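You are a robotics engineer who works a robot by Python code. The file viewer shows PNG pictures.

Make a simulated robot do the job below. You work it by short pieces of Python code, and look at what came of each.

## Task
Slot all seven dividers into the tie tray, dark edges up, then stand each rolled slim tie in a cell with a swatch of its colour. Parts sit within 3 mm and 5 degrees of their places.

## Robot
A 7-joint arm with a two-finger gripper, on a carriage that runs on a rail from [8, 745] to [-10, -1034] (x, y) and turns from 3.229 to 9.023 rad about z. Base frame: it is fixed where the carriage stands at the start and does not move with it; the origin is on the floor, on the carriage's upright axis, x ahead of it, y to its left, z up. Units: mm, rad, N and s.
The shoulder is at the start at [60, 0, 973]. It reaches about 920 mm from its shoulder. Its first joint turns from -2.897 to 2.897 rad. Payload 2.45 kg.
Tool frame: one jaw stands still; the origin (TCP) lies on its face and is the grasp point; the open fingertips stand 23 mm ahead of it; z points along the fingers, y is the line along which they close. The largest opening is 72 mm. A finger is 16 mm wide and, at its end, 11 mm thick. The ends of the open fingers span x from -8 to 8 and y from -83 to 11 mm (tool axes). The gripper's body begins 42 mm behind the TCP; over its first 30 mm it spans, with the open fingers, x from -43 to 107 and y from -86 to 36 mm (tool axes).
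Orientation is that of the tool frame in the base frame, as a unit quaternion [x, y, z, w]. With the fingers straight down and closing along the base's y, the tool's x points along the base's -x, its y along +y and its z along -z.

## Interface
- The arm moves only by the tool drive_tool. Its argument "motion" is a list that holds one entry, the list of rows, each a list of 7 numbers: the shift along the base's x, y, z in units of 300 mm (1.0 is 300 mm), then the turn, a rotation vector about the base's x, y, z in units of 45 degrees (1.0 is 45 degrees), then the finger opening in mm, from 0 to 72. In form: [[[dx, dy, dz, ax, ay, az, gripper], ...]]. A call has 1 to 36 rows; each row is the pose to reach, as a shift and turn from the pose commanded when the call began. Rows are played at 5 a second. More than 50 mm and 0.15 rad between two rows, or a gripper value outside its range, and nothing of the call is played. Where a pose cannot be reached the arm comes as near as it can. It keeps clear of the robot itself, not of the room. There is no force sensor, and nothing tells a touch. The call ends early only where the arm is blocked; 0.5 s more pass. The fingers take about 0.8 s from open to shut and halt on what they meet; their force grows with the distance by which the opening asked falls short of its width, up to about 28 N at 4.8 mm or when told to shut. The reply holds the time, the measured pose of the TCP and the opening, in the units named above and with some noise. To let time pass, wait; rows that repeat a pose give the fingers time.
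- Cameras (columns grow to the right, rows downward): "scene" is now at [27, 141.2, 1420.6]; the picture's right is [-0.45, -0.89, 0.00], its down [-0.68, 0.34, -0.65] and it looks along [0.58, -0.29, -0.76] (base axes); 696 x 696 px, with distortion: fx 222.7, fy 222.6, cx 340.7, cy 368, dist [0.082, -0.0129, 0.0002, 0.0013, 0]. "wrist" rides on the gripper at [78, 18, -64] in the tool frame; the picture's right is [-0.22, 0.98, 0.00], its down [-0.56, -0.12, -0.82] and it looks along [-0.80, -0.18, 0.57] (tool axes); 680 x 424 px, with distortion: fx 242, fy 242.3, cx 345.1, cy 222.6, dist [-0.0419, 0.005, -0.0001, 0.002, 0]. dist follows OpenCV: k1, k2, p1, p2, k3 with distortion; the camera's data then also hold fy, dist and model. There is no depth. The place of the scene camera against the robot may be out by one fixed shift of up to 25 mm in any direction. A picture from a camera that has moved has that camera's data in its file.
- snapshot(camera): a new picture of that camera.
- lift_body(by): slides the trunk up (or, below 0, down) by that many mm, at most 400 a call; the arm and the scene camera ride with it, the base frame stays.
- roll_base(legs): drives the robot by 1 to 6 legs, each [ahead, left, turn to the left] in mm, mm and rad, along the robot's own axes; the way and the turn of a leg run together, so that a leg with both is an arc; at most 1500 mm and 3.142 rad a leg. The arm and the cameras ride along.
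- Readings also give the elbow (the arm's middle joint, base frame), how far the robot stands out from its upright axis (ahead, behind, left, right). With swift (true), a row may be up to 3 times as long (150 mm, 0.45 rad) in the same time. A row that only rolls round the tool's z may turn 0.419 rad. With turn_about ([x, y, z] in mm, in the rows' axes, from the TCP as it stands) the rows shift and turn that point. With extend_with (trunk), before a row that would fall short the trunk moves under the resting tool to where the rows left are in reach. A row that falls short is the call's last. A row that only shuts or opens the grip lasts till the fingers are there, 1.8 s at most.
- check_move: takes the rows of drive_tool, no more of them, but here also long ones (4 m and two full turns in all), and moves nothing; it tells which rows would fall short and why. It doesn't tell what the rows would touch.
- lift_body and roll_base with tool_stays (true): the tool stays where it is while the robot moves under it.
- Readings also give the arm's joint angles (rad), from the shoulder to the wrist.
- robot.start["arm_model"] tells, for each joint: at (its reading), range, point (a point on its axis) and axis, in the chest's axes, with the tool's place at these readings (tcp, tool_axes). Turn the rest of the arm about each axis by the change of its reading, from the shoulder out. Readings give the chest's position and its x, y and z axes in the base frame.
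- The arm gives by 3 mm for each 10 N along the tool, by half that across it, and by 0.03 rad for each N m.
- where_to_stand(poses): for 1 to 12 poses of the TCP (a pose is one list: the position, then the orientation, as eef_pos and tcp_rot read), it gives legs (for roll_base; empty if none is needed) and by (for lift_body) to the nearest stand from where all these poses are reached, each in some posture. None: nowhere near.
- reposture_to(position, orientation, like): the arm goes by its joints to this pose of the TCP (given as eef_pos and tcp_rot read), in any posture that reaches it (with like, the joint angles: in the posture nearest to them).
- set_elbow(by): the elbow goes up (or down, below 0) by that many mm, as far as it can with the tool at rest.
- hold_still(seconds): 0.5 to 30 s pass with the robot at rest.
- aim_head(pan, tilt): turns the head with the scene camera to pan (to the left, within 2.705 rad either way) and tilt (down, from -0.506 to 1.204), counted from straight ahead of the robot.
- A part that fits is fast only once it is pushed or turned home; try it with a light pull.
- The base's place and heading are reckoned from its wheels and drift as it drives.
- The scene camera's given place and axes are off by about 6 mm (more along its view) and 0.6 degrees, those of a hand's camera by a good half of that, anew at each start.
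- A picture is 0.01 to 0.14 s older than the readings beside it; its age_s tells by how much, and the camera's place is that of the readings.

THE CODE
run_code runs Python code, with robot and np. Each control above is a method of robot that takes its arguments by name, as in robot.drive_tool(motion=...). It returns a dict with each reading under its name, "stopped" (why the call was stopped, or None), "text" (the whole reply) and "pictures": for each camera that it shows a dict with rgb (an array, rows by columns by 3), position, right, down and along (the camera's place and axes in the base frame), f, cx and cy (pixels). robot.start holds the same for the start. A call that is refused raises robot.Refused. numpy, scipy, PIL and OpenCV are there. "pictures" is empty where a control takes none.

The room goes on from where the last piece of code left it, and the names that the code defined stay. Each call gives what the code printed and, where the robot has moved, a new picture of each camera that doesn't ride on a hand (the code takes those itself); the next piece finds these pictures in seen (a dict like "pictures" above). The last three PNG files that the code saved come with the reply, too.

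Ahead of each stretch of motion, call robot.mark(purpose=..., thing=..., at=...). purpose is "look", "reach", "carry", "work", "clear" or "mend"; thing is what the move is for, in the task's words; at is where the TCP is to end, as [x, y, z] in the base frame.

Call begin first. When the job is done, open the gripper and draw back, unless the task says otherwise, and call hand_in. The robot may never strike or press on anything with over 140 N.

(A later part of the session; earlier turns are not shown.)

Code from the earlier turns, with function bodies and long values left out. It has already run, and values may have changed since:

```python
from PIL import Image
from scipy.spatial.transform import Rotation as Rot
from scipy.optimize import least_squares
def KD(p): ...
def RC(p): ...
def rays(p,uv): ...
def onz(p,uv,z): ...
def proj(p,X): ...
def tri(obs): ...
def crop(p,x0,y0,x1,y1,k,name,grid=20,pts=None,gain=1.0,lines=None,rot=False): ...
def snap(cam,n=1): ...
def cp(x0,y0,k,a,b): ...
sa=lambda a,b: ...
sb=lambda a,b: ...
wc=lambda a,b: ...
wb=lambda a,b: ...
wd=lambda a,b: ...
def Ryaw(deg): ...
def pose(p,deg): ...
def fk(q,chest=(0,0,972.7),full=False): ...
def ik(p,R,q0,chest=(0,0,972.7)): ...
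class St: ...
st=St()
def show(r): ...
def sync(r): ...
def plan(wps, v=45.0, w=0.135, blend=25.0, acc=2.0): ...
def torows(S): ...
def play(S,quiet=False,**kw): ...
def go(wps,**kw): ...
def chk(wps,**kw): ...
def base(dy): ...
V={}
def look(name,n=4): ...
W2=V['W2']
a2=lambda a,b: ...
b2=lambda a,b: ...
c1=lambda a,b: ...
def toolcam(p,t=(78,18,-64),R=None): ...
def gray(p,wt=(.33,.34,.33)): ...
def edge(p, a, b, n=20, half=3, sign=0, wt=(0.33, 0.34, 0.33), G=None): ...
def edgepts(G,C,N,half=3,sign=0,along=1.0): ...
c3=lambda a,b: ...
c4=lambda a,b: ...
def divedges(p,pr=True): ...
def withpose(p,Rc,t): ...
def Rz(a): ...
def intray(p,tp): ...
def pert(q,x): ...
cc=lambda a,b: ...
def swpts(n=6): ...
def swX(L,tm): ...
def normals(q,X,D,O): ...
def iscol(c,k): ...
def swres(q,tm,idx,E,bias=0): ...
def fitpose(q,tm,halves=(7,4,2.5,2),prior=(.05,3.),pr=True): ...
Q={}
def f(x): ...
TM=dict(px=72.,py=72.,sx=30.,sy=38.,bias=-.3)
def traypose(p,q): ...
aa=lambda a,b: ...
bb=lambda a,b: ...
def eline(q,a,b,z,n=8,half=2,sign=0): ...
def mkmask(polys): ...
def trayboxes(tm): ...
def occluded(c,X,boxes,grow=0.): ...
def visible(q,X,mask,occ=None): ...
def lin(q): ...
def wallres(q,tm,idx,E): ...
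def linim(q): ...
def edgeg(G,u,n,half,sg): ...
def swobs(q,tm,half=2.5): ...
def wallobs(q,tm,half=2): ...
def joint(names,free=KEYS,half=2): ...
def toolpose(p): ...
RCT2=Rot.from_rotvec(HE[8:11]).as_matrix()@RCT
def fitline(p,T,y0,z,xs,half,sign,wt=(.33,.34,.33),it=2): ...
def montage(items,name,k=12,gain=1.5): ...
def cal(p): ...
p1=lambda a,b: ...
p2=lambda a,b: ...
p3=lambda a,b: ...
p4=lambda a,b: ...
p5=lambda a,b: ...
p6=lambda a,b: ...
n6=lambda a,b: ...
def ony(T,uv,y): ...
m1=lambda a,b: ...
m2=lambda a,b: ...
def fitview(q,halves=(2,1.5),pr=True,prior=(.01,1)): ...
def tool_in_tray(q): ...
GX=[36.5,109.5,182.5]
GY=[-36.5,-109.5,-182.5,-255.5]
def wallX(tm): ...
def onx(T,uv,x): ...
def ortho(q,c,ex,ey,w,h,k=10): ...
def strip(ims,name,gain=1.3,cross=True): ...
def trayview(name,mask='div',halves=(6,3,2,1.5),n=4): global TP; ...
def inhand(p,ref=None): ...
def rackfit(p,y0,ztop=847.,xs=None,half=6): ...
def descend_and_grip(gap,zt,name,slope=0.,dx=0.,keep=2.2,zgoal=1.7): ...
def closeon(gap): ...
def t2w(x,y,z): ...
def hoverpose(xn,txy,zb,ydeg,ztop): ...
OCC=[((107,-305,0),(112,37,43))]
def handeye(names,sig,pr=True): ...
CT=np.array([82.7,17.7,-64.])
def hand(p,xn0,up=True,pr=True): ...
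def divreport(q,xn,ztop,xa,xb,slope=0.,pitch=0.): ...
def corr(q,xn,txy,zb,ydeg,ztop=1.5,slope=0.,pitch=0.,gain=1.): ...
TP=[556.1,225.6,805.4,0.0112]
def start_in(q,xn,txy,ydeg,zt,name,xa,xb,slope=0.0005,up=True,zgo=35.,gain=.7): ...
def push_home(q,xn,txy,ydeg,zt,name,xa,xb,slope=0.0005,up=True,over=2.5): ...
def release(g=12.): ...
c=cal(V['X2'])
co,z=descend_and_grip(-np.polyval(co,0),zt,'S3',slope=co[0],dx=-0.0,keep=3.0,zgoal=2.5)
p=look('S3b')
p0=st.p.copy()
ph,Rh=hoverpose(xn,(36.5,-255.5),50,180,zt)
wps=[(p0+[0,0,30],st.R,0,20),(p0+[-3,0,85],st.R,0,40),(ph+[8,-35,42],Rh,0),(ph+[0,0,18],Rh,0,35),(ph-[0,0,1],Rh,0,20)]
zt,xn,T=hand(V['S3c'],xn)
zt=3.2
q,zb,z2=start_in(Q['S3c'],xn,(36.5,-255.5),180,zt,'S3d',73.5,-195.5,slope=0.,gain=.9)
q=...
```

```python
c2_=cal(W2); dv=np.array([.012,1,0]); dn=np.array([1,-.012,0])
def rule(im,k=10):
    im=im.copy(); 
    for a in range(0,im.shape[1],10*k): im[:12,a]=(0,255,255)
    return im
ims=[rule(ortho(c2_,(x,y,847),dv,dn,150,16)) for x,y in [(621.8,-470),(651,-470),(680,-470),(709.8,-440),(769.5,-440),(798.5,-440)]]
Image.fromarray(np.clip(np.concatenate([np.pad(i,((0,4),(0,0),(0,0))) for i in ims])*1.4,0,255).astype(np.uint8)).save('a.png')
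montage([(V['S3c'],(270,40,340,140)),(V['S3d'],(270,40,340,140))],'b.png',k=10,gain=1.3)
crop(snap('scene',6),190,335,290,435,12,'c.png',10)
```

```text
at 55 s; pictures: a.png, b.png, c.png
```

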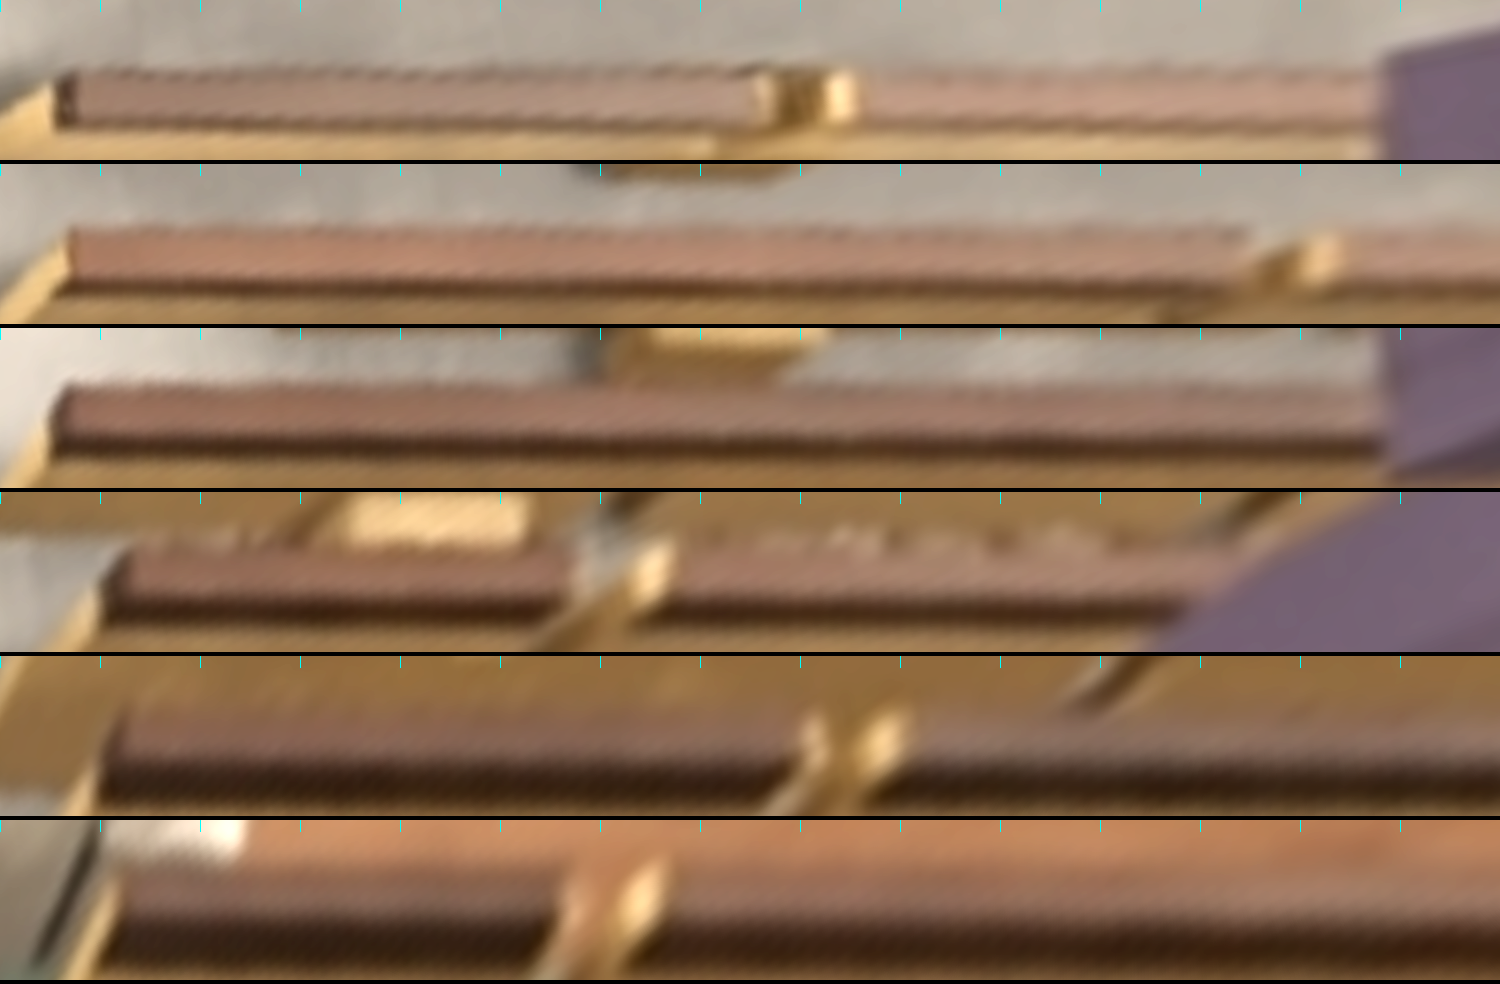

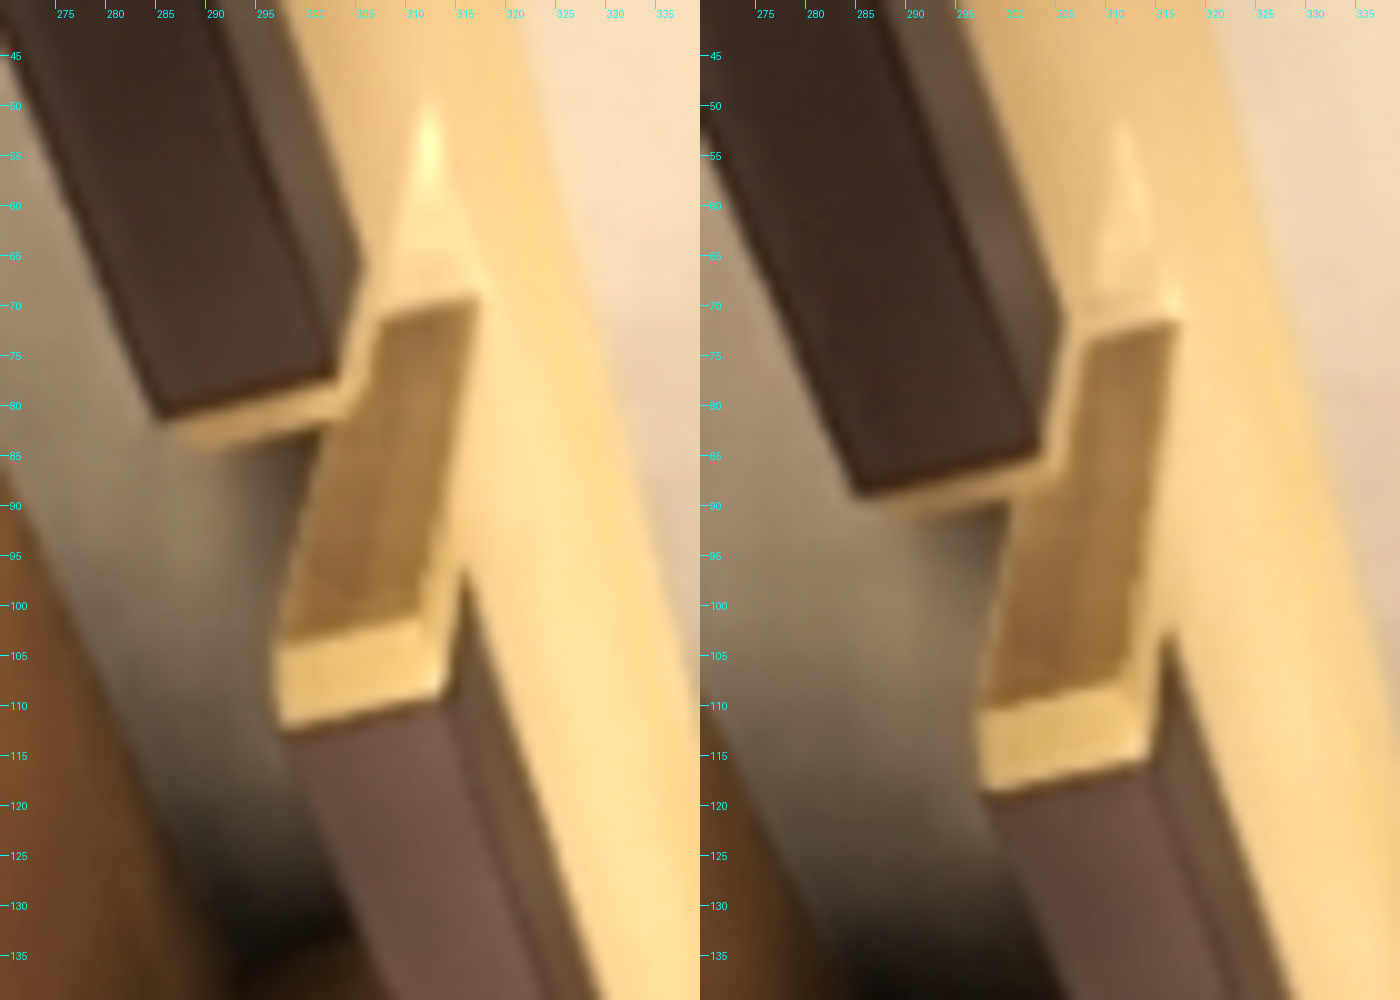

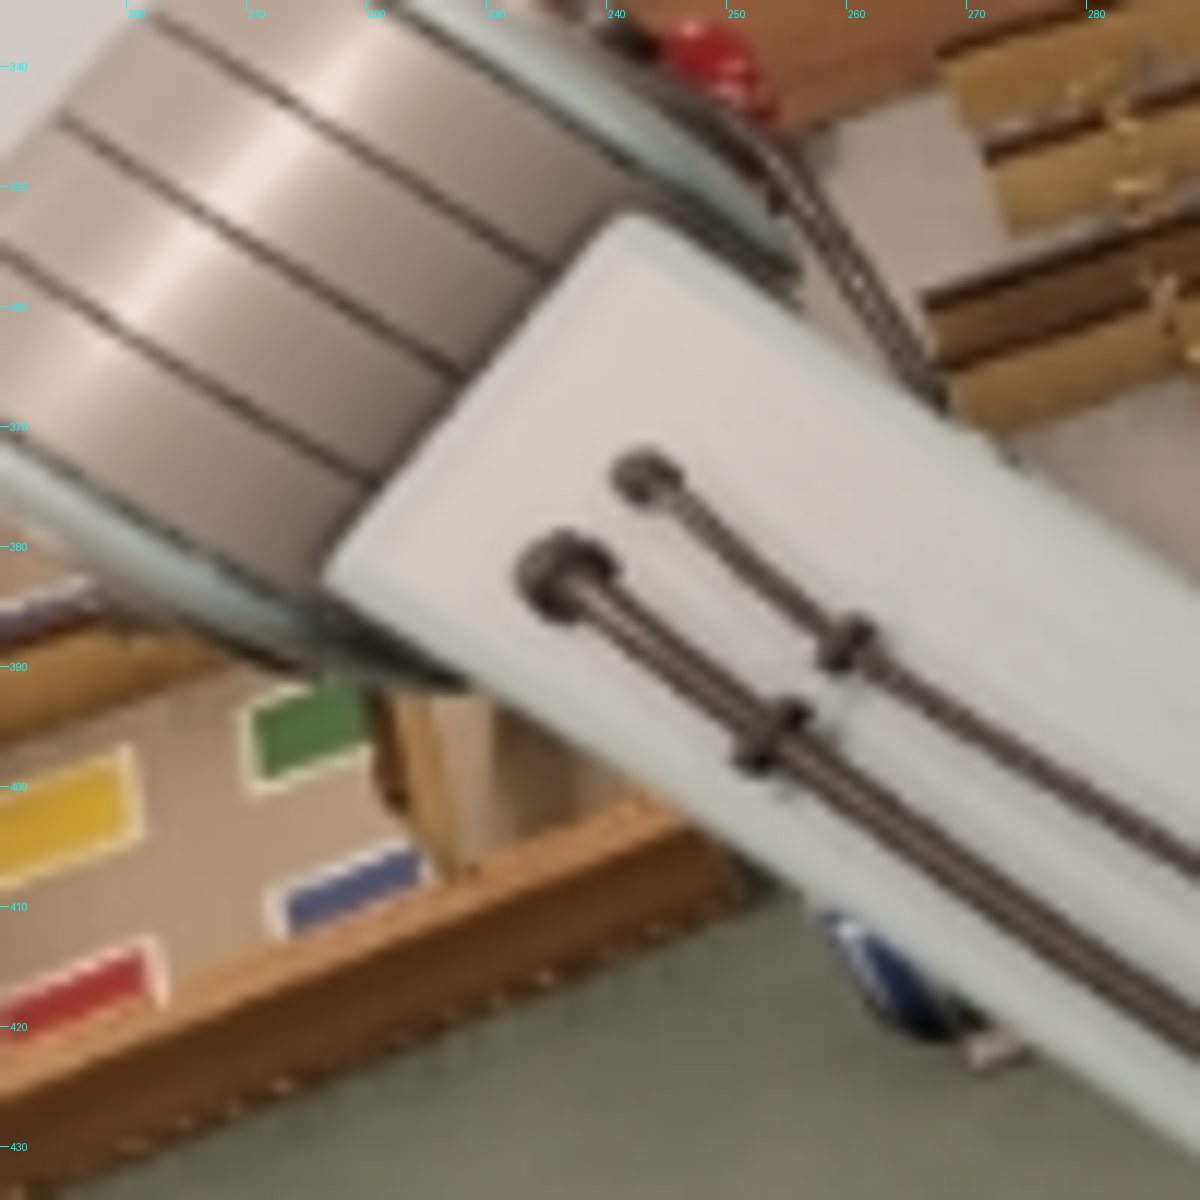

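```python
def handfull(p,xn0,zt0,ph0=0.,up=True,pr=True):
    # divider frame: origin at notch centre on the top edge; pitch: z=zt+ph*(x-xn)
    T=toolcam(p,CT,RCT2); x=np.array([xn0,zt0,ph0])
    def W(x,P):
        P=np.array(P,float); c,s=np.cos(x[2]),np.sin(x[2]); return np.c_[x[0]+c*P[:,0]-s*P[:,2],P[:,1],x[1]+s*P[:,0]+c*P[:,2]]
    xs=[a-xn0 for a in np.arange(20,73,1.) if abs(a-xn0)>6.5 or not up]
    F=[('band',[(a,.24,6) for a in xs],(1,0,0),(0,1,0),1,1.),('far',[(a,-5.25,0) for a in xs],(1,0,0),(0,1,0),-1,.0)]
    if up:
        F+=[('n+',[(4.5,y,0) for y in(-4,-3,-2,-1)],(0,1,0),(-1,0,0),1,1.),('n-',[(-4.5,y,0) for y in(-4,-3,-2,-1)],(0,1,0),(1,0,0),1,1.),
            ('floor',[(-3,y,NF) for y in(-2,-1.5,-1,-.6)],(0,1,0),(1,0,0),0,0.0)]
    G=gray(p,(.45,.45,.1))
    for half in (7,2):
        obs=[]
        for nm,P,D,O,sg,w in F:
            X=W(x,P); u,n=normals(T,X,np.tile(np.array(D,float),(len(X),1)),np.tile(np.array(O,float),(len(X),1))); e,a=edgepts(G,u,n,half,sg if nm!='far' else 0); ok=(a>1.5)&(e[:,1]>2)
            obs.append((nm,np.array(P)[ok],e[ok],n[ok],w))
        f=lambda x:np.concatenate([w*((proj(T,W(x,P))-e)*n).sum(1) for nm,P,e,n,w in obs if len(P)]+[[(x[0]-xn0)*.001]])
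        x=least_squares(f,x,loss='soft_l1',f_scale=.15,x_scale=[1,1,.02]).x
    if pr: print('xn %.2f zt %.2f pitch %.4f'%tuple(x),[(nm,round(float(np.median(((proj(T,W(x,P))-e)*n).sum(1))),2)) for nm,P,e,n,w in obs if len(P)])
    return x
NF=22.5
for k,a,b in [('W8',21.5,3),('S1c',49.7,.15),('S1f',49.7,.3),('S3b',51.5,3.3),('S3c',51.5,3.3),('S3d',50.4,1.2)]: print(k,end=' '); hx=handfull(V[k],a,b,-.04 if k=='S3d' else 0)
def divpose(q,hx):
    pt,Rt=tool_in_tray(q); Rd=Rot.from_rotvec([0,-hx[2],0]).as_matrix()
    return pt+Rt@np.array([hx[0],-2.5,hx[1]]),Rt@Rd
def rep(q,hx,xa,xb):
    o,R=divpose(q,hx); print('notch top',o.round(2),'ends bottom',(o+R@[xa,0,43]).round(2),(o+R@[xb,0,43]).round(2),'div x',R[:,0].round(4),'z',R[:,2].round(4)); return o,R
rep(Q['S3d'],hx,73.5,-195.5); rep(Q['S3c'],handfull(V['S3c'],51.5,3.3),73.5,-195.5)
q=Q['S3d']; strip([ortho(q,(GX[0],TM['yr'],TM['H']),(1,0,0),(0,-1,0),30,30,16),ortho(Q['W8'],(TM['xf'],GY[1],TM['H']),(0,1,0),(1,0,0),30,30,16),ortho(Q['W8'],(TM['xn'],GY[1],TM['H']),(0,1,0),(-1,0,0),30,30,16)],'a.png',1.1)
```

```text
W8 xn 21.75 zt 2.79 pitch 0.0050 [('band', -0.0), ('far', -0.09), ('n+', 0.22), ('n-', 0.09), ('floor', 0.23)]
S1c xn 49.74 zt 0.12 pitch 0.0016 [('band', 0.01), ('far', -0.17), ('n+', -0.04), ('n-', -0.04), ('floor', -0.32)]
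S1f xn 49.52 zt 0.38 pitch 0.0075 [('band', -0.01), ('far', 0.08), ('n+', -0.09), ('n-', -0.09), ('floor', -1.09)]
S3b xn 51.40 zt 3.58 pitch 0.0112 [('band', 0.01), ('far', 0.16), ('n+', -0.05), ('n-', -0.05), ('floor', -1.48)]
S3c xn 51.66 zt 2.98 pitch -0.0040 [('band', 0.01), ('far', -0.45), ('n+', -0.08), ('n-', -0.09), ('floor', -0.42)]
S3d xn 50.64 zt 1.06 pitch -0.0398 [('band', 0.01), ('far', -0.15), ('n+', -0.07), ('n-', -0.14), ('floor', -1.02)]
notch top [  37.75 -255.8    82.21] ends bottom [ -37.63 -255.88   42.61] [ 231.09 -255.52   30.35] div x [-0.999  -0.0014  0.0456] z [-0.0456  0.0003 -0.999 ]
xn 51.66 zt 2.98 pitch -0.0040 [('band', 0.01), ('far', -0.45), ('n+', -0.08), ('n-', -0.09), ('floor', -0.42)]
notch top [  36.49 -258.03   90.76] ends bottom [ -37.12 -258.17   47.94] [ 231.88 -257.71   47.28] div x [-1.     -0.0017  0.0025] z [-0.0025 -0.0003 -1.    ]
at 55 s; pictures: a.png
```

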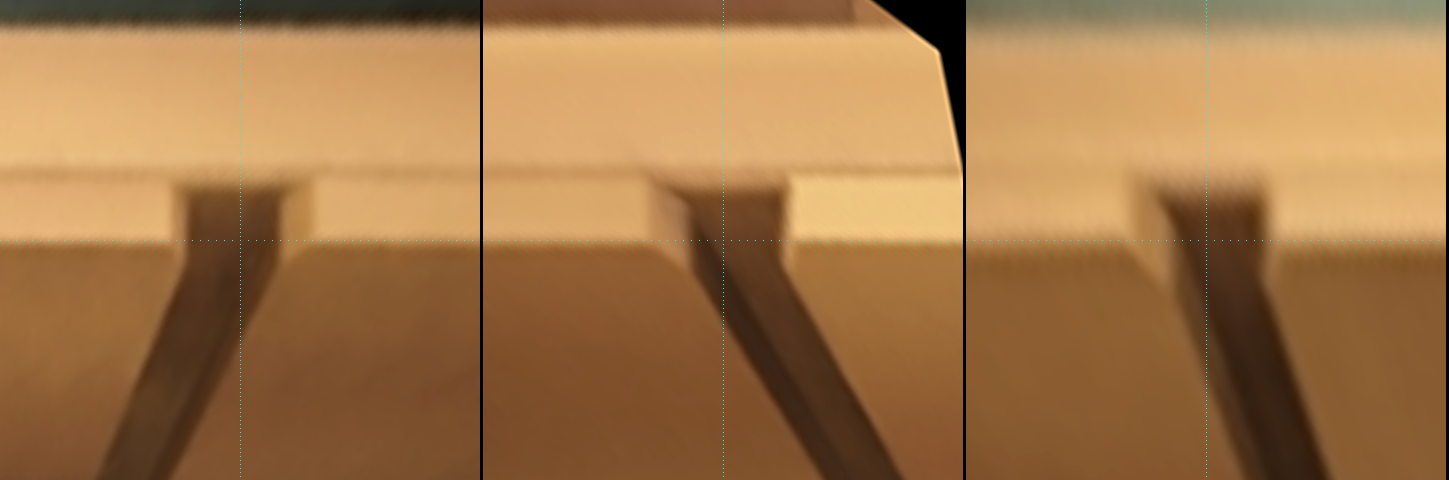

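```python
robot.mark(purpose='mend',thing='second short divider',at=[649,-24,888])
r=go([(st.p+[1.0,0.4,2.0],st.R,0,1.5)],acc=1)
q=trayview('S3e'); hx=handfull(V['S3e'],50.6,1.1,-.04); o,R=rep(q,hx,73.5,-195.5)
```

```text
t 55.7 pos [647.8 -24.6 889. ] yaw 180.69 z [ 0.004 -0.002 -1.   ] w 4.7 q [-0.67  1.11 -0.4   1.04  0.06  1.24 -0.08] base [-3.6, -345.7, 0.006] chest 1052.5 stopped None
n 58 146 mad 0.074 dx [-1.05  0.85 -0.27] dr [0.3 0.4 1.3] sd [0.08 0.09 0.04] [0.35 0.35 0.55]
tray at [557.5 224.7 805.6] [-0.3 -0.4  9.9]
xn 50.53 zt 1.17 pitch -0.0343 [('band', 0.01), ('far', -0.27), ('n+', -0.07), ('n-', -0.14), ('floor', -1.58)]
notch top [  37.96 -254.7    82.39] ends bottom [ -36.99 -254.78   41.97] [ 231.85 -254.78   32.62] div x [-0.9994 -0.      0.0348] z [-0.0348 -0.0019 -0.9994]
at 56 s; pictures: scene
```

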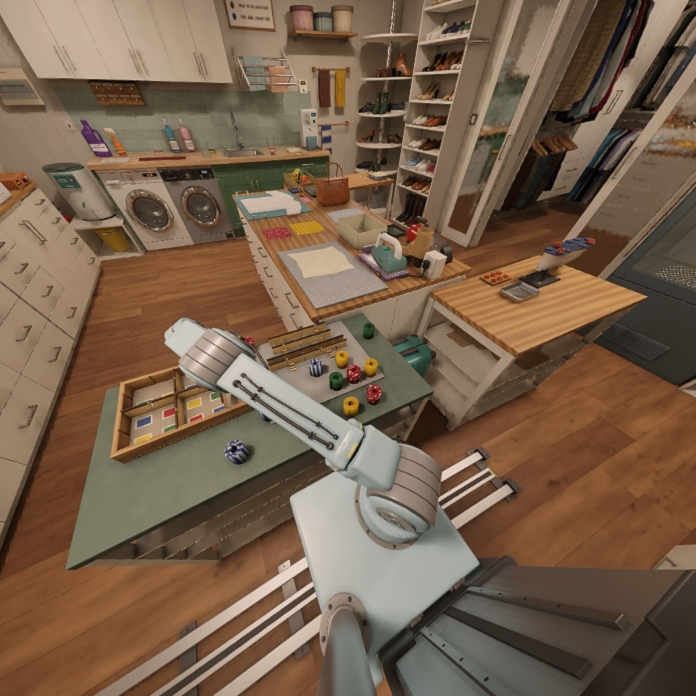

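```python
def corr2(q,hx,txy,zb,ydeg,gp=1.,gr=1.):
    pt,Rt=tool_in_tray(q); Rd=Rot.from_rotvec([0,-hx[2],0]).as_matrix(); Rg=Ryaw(ydeg)@Rd.T
    loc=np.array([hx[0],-2.5,hx[1]])+Rd@[0,0,43]
    cur=pt+Rt@loc; err=np.array([txy[0],txy[1],zb])-cur
    dr=Rot.from_matrix(Rg@Rt.T).as_rotvec()
    # judge the error at the divider point under the TCP
    l0=loc-Rd@[hx[0],0,0]; c0=pt+Rt@l0; g0=np.array([txy[0],txy[1],zb])-Ryaw(ydeg)@[hx[0],0,0]
    e0=(g0-c0)*[gp,gp,1]; dR=Rot.from_rotvec(dr*gr).as_matrix()
    dp=e0-(dR@Rt@l0-Rt@l0); W=Rz(TP[3])
    print('err',(g0-c0).round(2),'turn mrad',(dr*1e3).round(1))
    return st.p+W@dp, Rot.from_rotvec(W@dr*gr).as_matrix()@st.R
pg,Rg=corr2(q,hx,(36.7,-255.2),33.5,180)
r=go([(pg,Rg,0,1.5)],acc=1,w=0.012)
q=trayview('S3f'); hx=handfull(V['S3f'],*hx); o,R=rep(q,hx,73.5,-195.5)
```

```text
err [ 0.26 -0.42 -4.16] turn mrad [  1.9 -34.8  -0. ]
t 56.8 pos [648.5 -24.2 887.9] yaw 180.68 z [ 0.034  0.004 -0.999] w 4.7 q [-0.68  1.1  -0.4   1.09  0.09  1.17 -0.06] base [-3.6, -345.7, 0.006] chest 1052.6 stopped None
n 43 145 mad 0.058 dx [-0.84 -0.31 -0.09] dr [-1.1  1.1  0.8] sd [0.07 0.08 0.04] [0.33 0.28 0.53]
tray at [557.3 226.1 805.7] [ 1.1 -1.1 10.4]
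xn 49.62 zt -1.01 pitch -0.0772 [('band', 0.01), ('far', -0.05), ('n+', -0.06), ('n-', -0.08), ('floor', -1.15)]
notch top [  38.68 -255.66   81.06] ends bottom [ -36.68 -255.31   41.42] [ 232.05 -255.76   29.31] div x [-0.999   0.0017  0.045 ] z [-0.045   0.0052 -0.999 ]
at 57 s; pictures: scene
```

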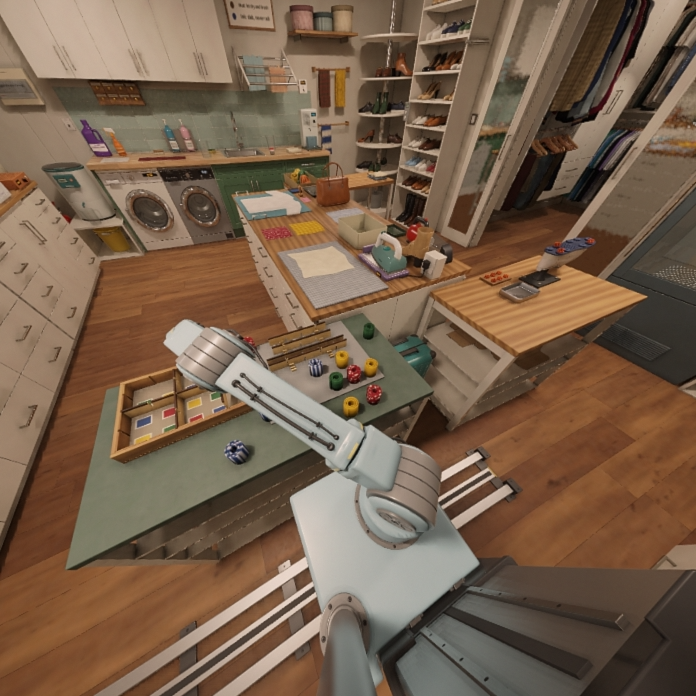

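```python
ims=[]
for k in ['W7','W8','W10']:
    ims+=[ortho(Q[k],(TM['xn']+.3,y,25),(0,1,0),(0,0,1),20,56) for y in GY[2:]]
ims+=[ortho(Q['S1c'],(TM['xf']-.3,GY[3],25),(0,1,0),(0,0,1),20,56)]
strip(ims,'a.png',1.5)
for k in ['S3c','S3d','S3e','S3f','S1d','S1e']:
    p=V[k]; T=toolcam(p,CT,RCT2); h=handfull(p,50.5,1,-.04 if k in('S3d','S3e','S3f') else 0,pr=False)
    out=[]
    for y,dz,xs,sg,wt in [(.24,6,np.r_[20:43,58:72],1,(.45,.45,.1)),(-5.25,0,np.r_[24:43,58:72],0,(.45,.45,.1)),(0,43,np.r_[5:60],0,(0,0,1))]:
        X=np.c_[xs,y+0*xs,h[1]+dz+h[2]*(xs-h[0])]; u,n=normals(T,X,np.tile([1.,0,0],(len(X),1)),np.tile([0,1.,0],(len(X),1))); e,a=edgepts(gray(p,wt),u,n,2,sg); ok=(a>1.5)&(e[:,1]>2)
        dy=((e-u)*n).sum(1)/((proj(T,X+[0,1,0])-u)*n).sum(1)
        co=least_squares(lambda c:c[0]*(xs[ok]-47)+c[1]-dy[ok],[0,0],loss='cauchy',f_scale=.03).x; out.append(co.round(4).tolist())
    print(k,h.round(3),out)
S=snap('scene',8); crop(S,195,380,255,430,20,'c.png',5,gain=1.3)
Image.fromarray(V['S3f']['rgb']).resize((1360,848),Image.BICUBIC).save('b.png')
```

```text
S3c [47.178  3.    -0.003] [[0.0001, -0.0014], [-0.0075, 0.1777], [0.0, 0.1207]]
S3d [50.639  1.052 -0.04 ] [[0.0002, -0.0036], [-0.0085, 0.1302], [0.0008, 0.1648]]
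S3e [50.527  1.166 -0.034] [[0.0002, -0.0003], [-0.0093, 0.1284], [0.0006, 0.1683]]
S3f [49.617 -1.013 -0.077] [[0.0002, 0.0052], [-0.0073, 0.0775], [0.0014, 0.2143]]
S1d [49.731  0.133  0.002] [[0.0001, -0.0028], [0.0021, 0.0191], [-0.0021, 0.0981]]
S1e [49.582  0.453  0.009] [[-0.0001, 0.0019], [0.0021, -0.0315], [-0.0008, 0.1107]]
at 57 s; pictures: a.png, c.png, b.png
```

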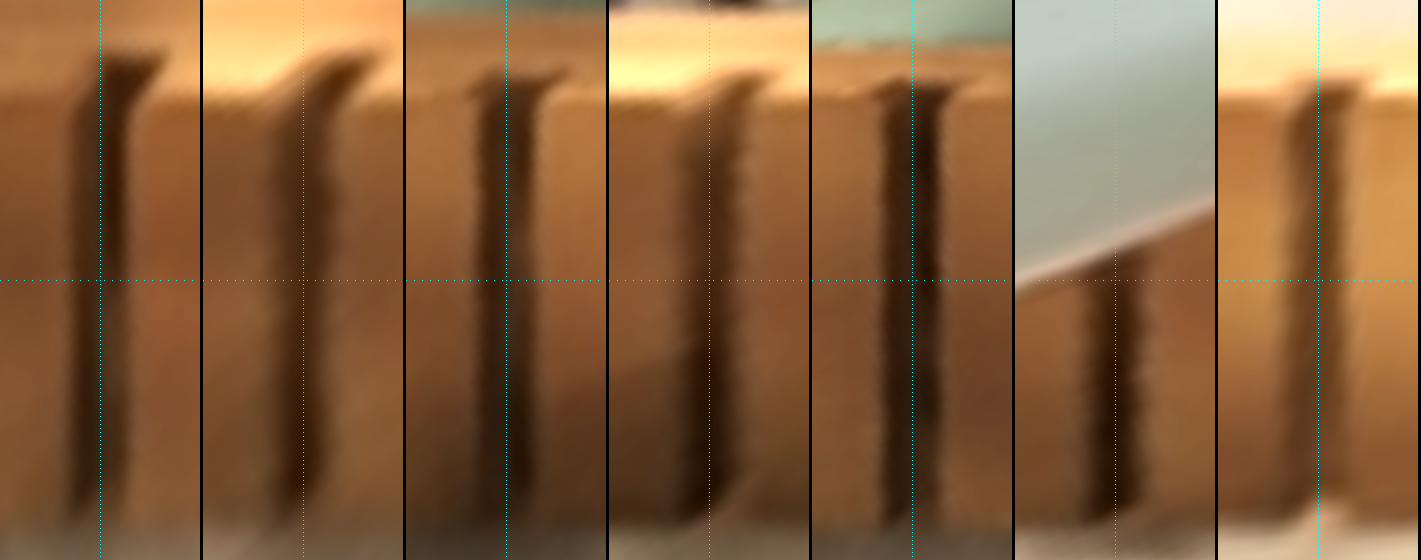

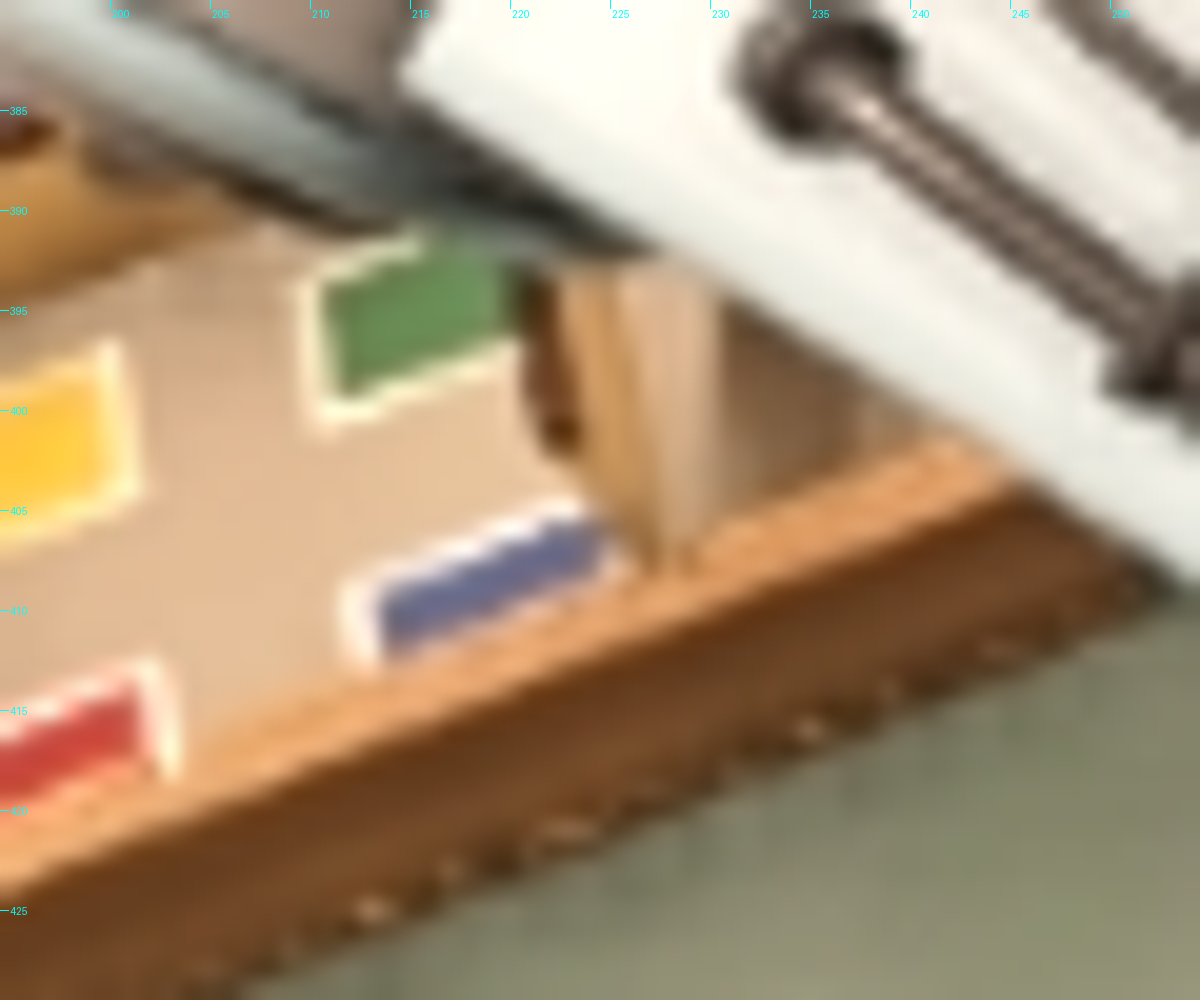

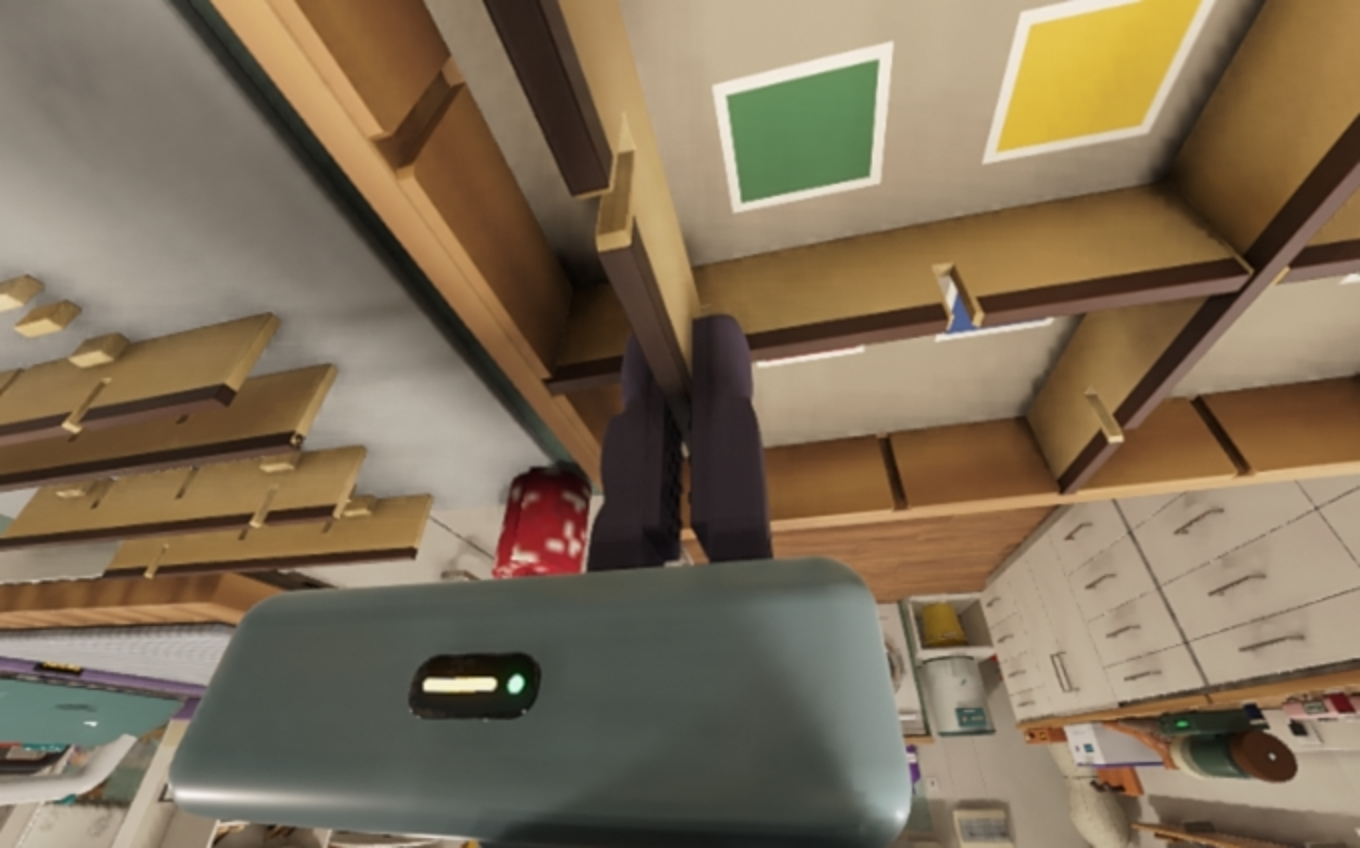

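```python
def corr3(q,hx,xe,target,tilt,ydeg,gr=1.):
    # bring the divider's bottom point at xe (divider frame) to target, divider tilted by 'tilt' (+: tool +x end up)
    pt,Rt=tool_in_tray(q); Rd=Rot.from_rotvec([0,-hx[2],0]).as_matrix()
    Rg=Ryaw(ydeg)@Rot.from_rotvec([0,tilt,0]).as_matrix()@Rd.T
    loc=np.array([hx[0],-2.5,hx[1]])+Rd@[xe,0,43]
    dr=Rot.from_matrix(Rg@Rt.T).as_rotvec()*gr; dR=Rot.from_rotvec(dr).as_matrix()
    dp=np.array(target)-(pt+dR@Rt@loc); W=Rz(TP[3]); print('tcp shift',dp.round(2),'turn mrad',(dr*1e3).round(1))
    return st.p+W@dp, Rot.from_rotvec(W@dr).as_matrix()@st.R
pg,Rg=corr3(q,hx,-195.5,(233.0,-255.5,38.5),0.026,180)
pg=pg+[0,0,1.0]   # the arm is at present held up a little by the rim
Rg=Rot.from_rotvec([0,0.006,0]).as_matrix()@Rg
r=go([(pg,Rg,0,2.5)],acc=1,w=0.012)
q=trayview('S3g'); hx=handfull(V['S3g'],*hx); o,R=rep(q,hx,73.5,-195.5)
```

```text
tcp shift [-0.02  0.26  6.44] turn mrad [ -5.1 -19.    1.9]
t 57.9 pos [646.4 -24.4 893.6] yaw 180.57 z [ 0.048  0.    -0.999] w 4.7 q [-0.69  1.08 -0.41  1.1   0.09  1.16 -0.05] base [-3.6, -345.7, 0.006] chest 1052.6 stopped None
n 42 147 mad 0.072 dx [-0.24 -0.77  1.16] dr [0.7 1.6 1.4] sd [0.07 0.09 0.04] [0.36 0.3  0.55]
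tray at [556.9 226.3 804.1] [-0.7 -1.6  9.8]
xn 49.76 zt -1.36 pitch -0.0834 [('band', 0.01), ('far', -0.17), ('n+', -0.06), ('n-', -0.06), ('floor', -0.71)]
notch top [  36.91 -254.74   86.74] ends bottom [ -38.21 -254.58   46.62] [ 230.59 -255.21   36.19] div x [-0.9992  0.0023  0.0388] z [-0.0388 -0.0002 -0.9992]
at 58 s; pictures: scene
```

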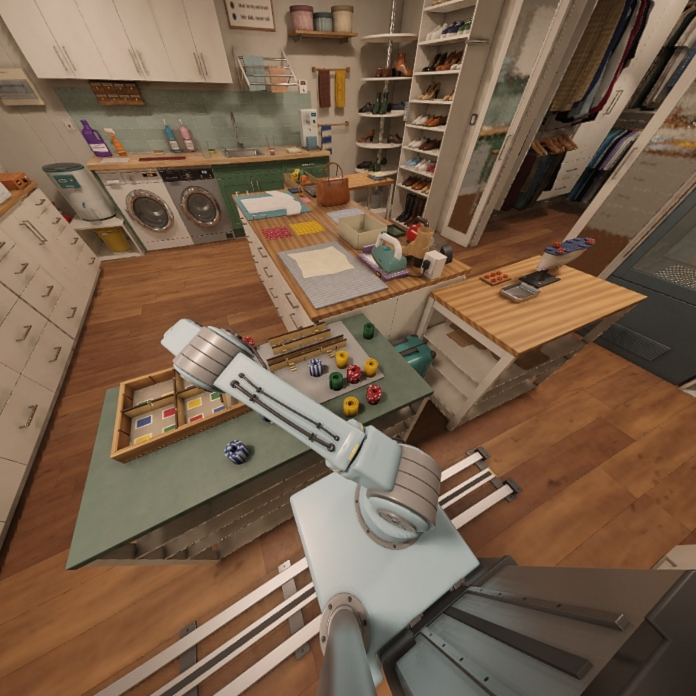

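```python
pg,Rg=corr3(q,hx,-195.5,(232.4,-255.6,36.5),0.03,180)
r=go([(pg,Rg,0,1.2)],acc=1,w=0.012)
q=trayview('S3h'); hx=handfull(V['S3h'],*hx); o,R=rep(q,hx,73.5,-195.5)
```

```text
tcp shift [ 1.36 -0.74 -0.95] turn mrad [ 0.3 -8.8  2.3]
t 58.8 pos [647.2 -26.  892.8] yaw 180.68 z [ 0.056  0.002 -0.998] w 4.7 q [-0.69  1.08 -0.4   1.11  0.09  1.14 -0.05] base [-3.6, -345.7, 0.006] chest 1052.6 stopped None
n 41 146 mad 0.064 dx [-1.36 -0.42 -0.29] dr [0.4 1.7 1.4] sd [0.06 0.08 0.04] [0.33 0.29 0.5 ]
tray at [558.  226.  805.6] [-0.3 -1.7  9.8]
xn 49.80 zt -1.45 pitch -0.0853 [('band', 0.01), ('far', -0.32), ('n+', -0.08), ('n-', -0.06), ('floor', -0.53)]
notch top [  38.49 -255.82   85.96] ends bottom [ -36.26 -255.56   45.17] [ 232.62 -256.08   37.15] div x [-0.9996  0.0019  0.0298] z [-0.0298  0.0028 -0.9996]
at 59 s; pictures: scene
```

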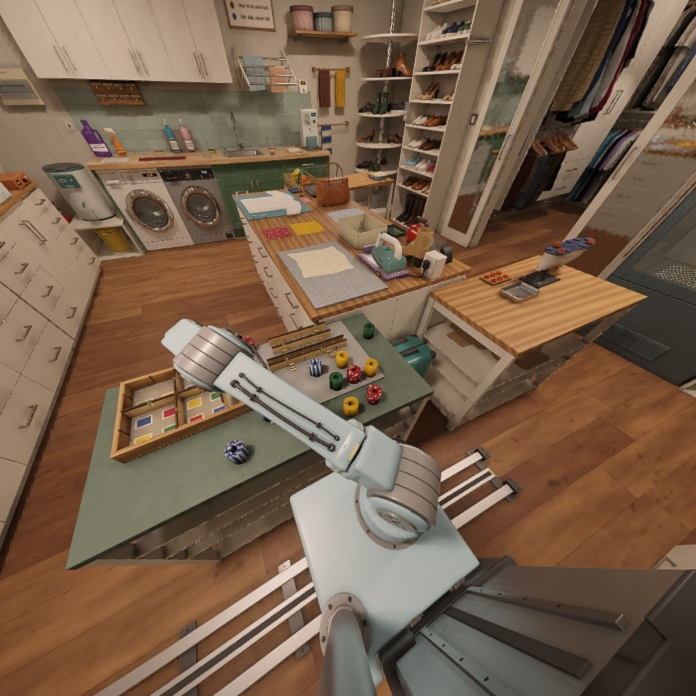

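```python
pg,Rg=corr3(q,hx,-195.5,(233.0,-255.9,36.0),0.0,180)
r=go([(pg,Rg,0,1.5)],acc=1,w=0.011)
q=trayview('S3i'); hx=handfull(V['S3i'],*hx); o,R=rep(q,hx,73.5,-195.5)
```

```text
tcp shift [-1.06  0.02 -5.48] turn mrad [ -2.7 -29.8   2. ]
t 60.7 pos [647.3 -25.3 887.4] yaw 180.81 z [ 0.086 -0.003 -0.996] w 4.7 q [-0.7   1.08 -0.41  1.14  0.11  1.08 -0.03] base [-3.6, -345.7, 0.006] chest 1052.6 stopped None
n 41 145 mad 0.070 dx [-0.9   0.26  0.43] dr [1.8 1.3 0.4] sd [0.06 0.08 0.04] [0.33 0.28 0.55]
tray at [557.3 225.1 804.6] [-1.7 -1.3 10.8]
xn 49.38 zt -2.70 pitch -0.1098 [('band', 0.01), ('far', -0.2), ('n+', -0.05), ('n-', -0.08), ('floor', -0.26)]
notch top [  37.78 -256.23   79.96] ends bottom [ -36.85 -256.38   38.95] [ 232.06 -256.23   31.74] div x [-0.9996 -0.0005  0.0268] z [-0.0268 -0.0025 -0.9996]
at 61 s; pictures: scene
```

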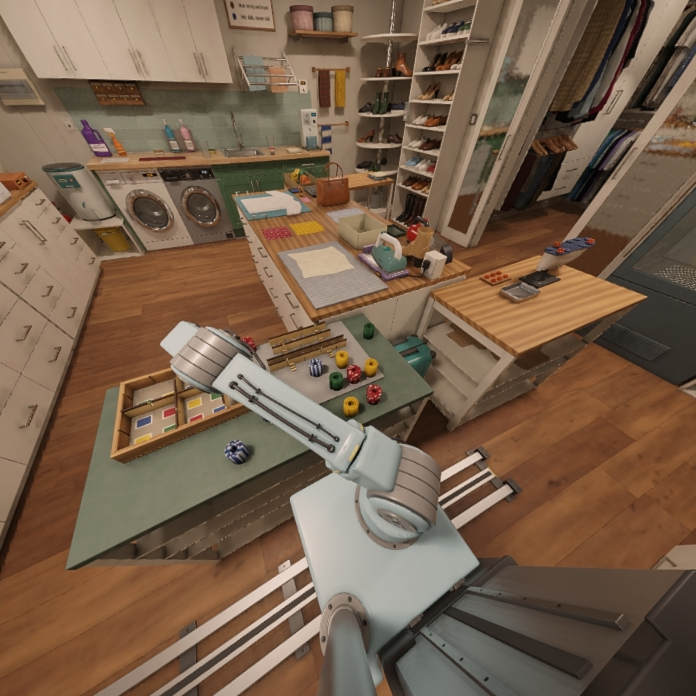

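```python
robot.mark(purpose='work',thing='second short divider',at=[648,-25,850])
r=go([(st.p+[0.3,0,-14],st.R,0,5)],acc=1)
q=trayview('S3j'); hx=handfull(V['S3j'],*hx); o,R=rep(q,hx,73.5,-195.5)
```

```text
t 61.8 pos [647.  -25.8 874.5] yaw 180.81 z [ 0.088 -0.001 -0.996] w 4.7 q [-0.71  1.1  -0.43  1.14  0.15  1.06 -0.05] base [-3.6, -345.7, 0.006] chest 1053.0 stopped None
n 46 140 mad 0.071 dx [-0.86 -1.25  0.66] dr [-0.   1.3 -1.8] sd [0.04 0.07 0.03] [0.3  0.24 0.47]
tray at [556.7 226.9 804.7] [ 0.  -1.3 13. ]
xn 49.18 zt -2.39 pitch -0.1041 [('band', 0.01), ('far', 0.19), ('n+', -0.01), ('n-', -0.04), ('floor', -0.83)]
notch top [  37.65 -256.47   66.68] ends bottom [ -36.7  -256.61   25.16] [ 232.25 -256.1    19.77] div x [-0.9998 -0.0019  0.0201] z [-0.0201 -0.0001 -0.9998]
at 62 s; pictures: scene
```

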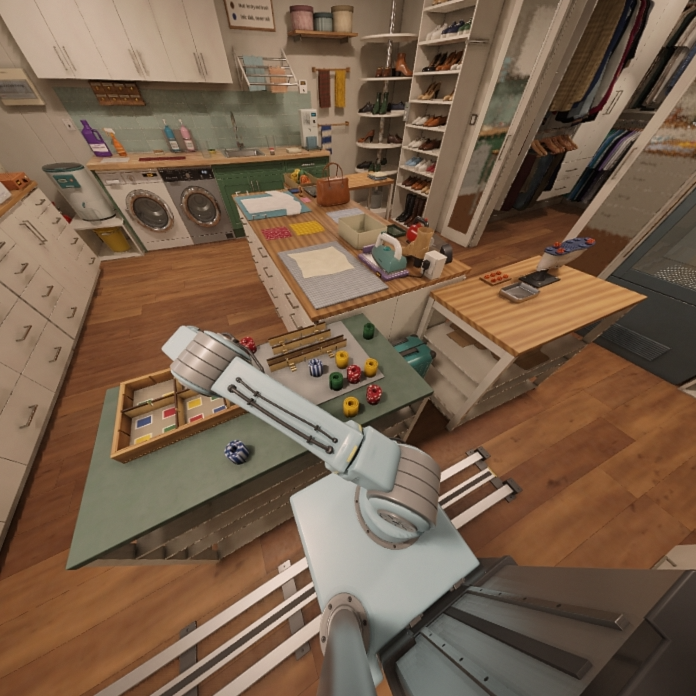

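```python
r=go([(st.p+[-0.3,0.4,-26.5],st.R,0,8)],acc=1.5)
q=trayview('S3k'); hx=handfull(V['S3k'],hx[0],hx[1]+.8,hx[2]+.015); o,R=rep(q,hx,73.5,-195.5)
Image.fromarray(q['rgb']).resize((1360,848),Image.BICUBIC).save('a.png')
```

```text
t 63.2 pos [648.  -26.  850.7] yaw 180.82 z [ 0.096 -0.003 -0.995] w 4.7 q [-0.7   1.14 -0.42  1.14  0.17  1.01 -0.03] base [-3.6, -345.7, 0.006] chest 1052.2 stopped None
n 48 95 mad 0.076 dx [-1.46 -1.25  0.08] dr [ 1.5  2.6 -0.2] sd [0.04 0.06 0.03] [0.32 0.25 0.43]
tray at [557.8 226.7 805. ] [-1.4 -2.6 11.4]
xn 49.83 zt -2.06 pitch -0.0922 [('band', 0.02), ('far', -0.13), ('n+', -0.07), ('n-', -0.11), ('floor', -0.32)]
notch top [  37.39 -256.23   42.88] ends bottom [ -36.17 -256.32   -0.02] [ 232.83 -256.27   -0.38] div x [-1.     -0.0002  0.0013] z [-0.0013 -0.0018 -1.    ]
at 63 s; pictures: scene, a.png
```

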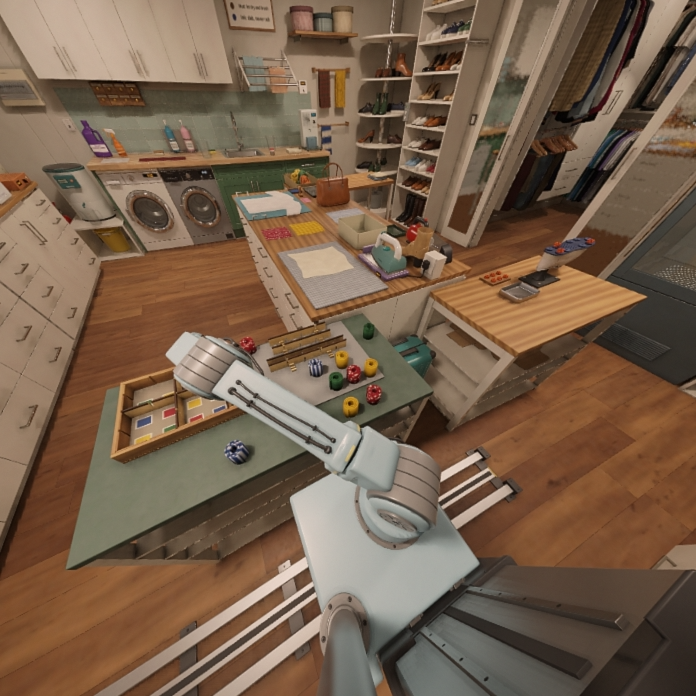

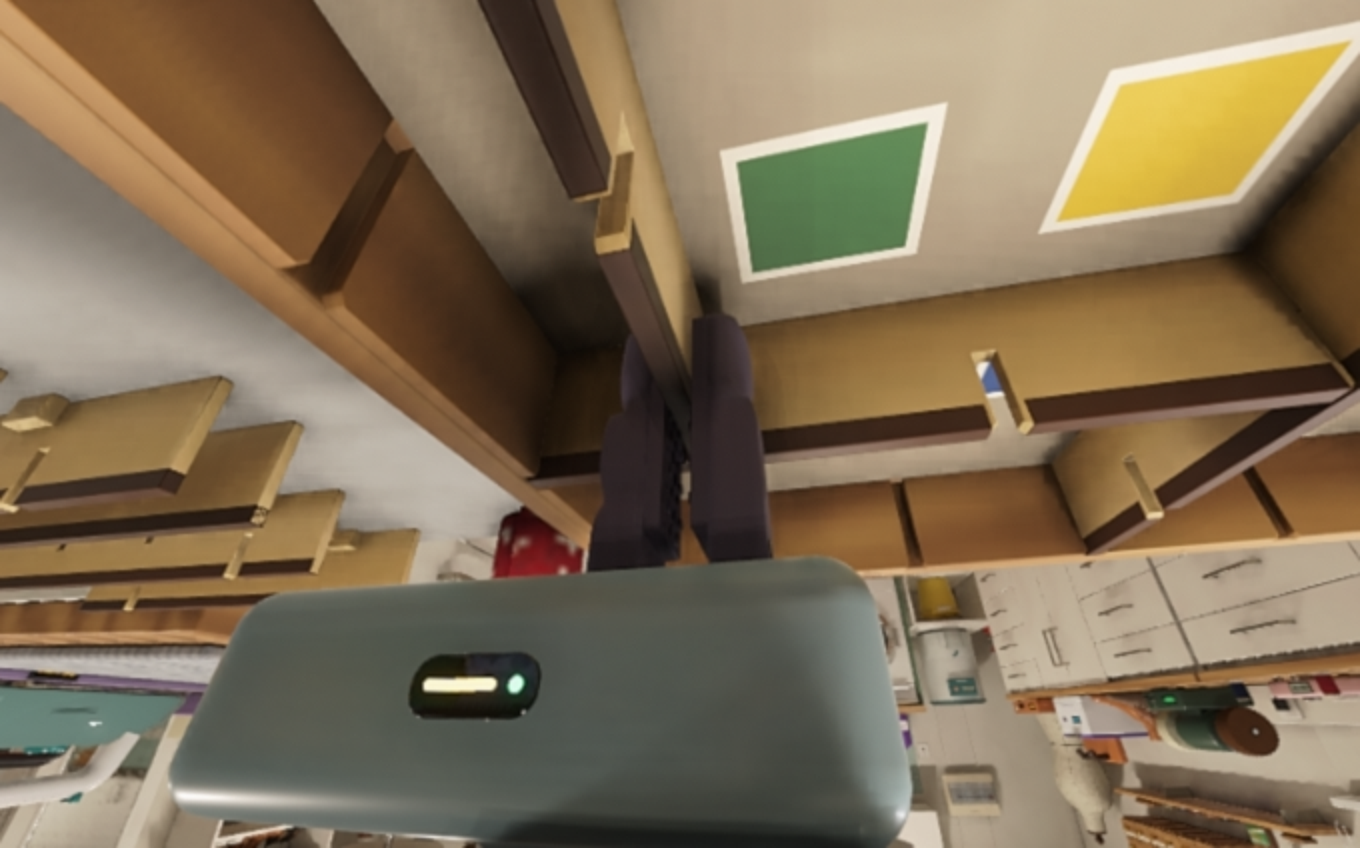

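```python
robot.mark(purpose='clear',thing='second short divider',at=[648,-24,892])
S,p0=release(); play(S,quiet=True)
OCC.append(((-37,-258,0),(232,-253,43)))
robot.mark(purpose='reach',thing='second long divider',at=[648,-364,849])
wps=[(p0+[0,0,42],st.R,12,25),(p0+[0,-20,80],Ryaw(185),12),([646,-325,922],Ryaw(269.25),12),([646.5,-364,898],Ryaw(269.25),12,30)]
chk(wps); r=go(wps)
p=look('X3'); T,co,zt=rackfit(p,-4.5,xs=np.arange(-10,40,1.))
Image.fromarray(p['rgb']).resize((1360,848),Image.BICUBIC).save('a.png')
```

```text
17 rows; every row is in reach
t 68.0 pos [ 645.9 -363.2  898.5] yaw 268.95 z [-0.006  0.006 -1.   ] w 12.3 q [ 0.05  0.88  0.02  1.49 -0.26  0.91 -1.81] base [-3.6, -345.7, 0.006] chest 1053.9 stopped None
band: slope -0.0070 y@0 -3.09 y@25 -3.27 mad 0.048 n 50 | far: slope 0.0000 y@25 -8.49 mad 0.050 zt 50.0
at 68 s; pictures: scene, a.png
```

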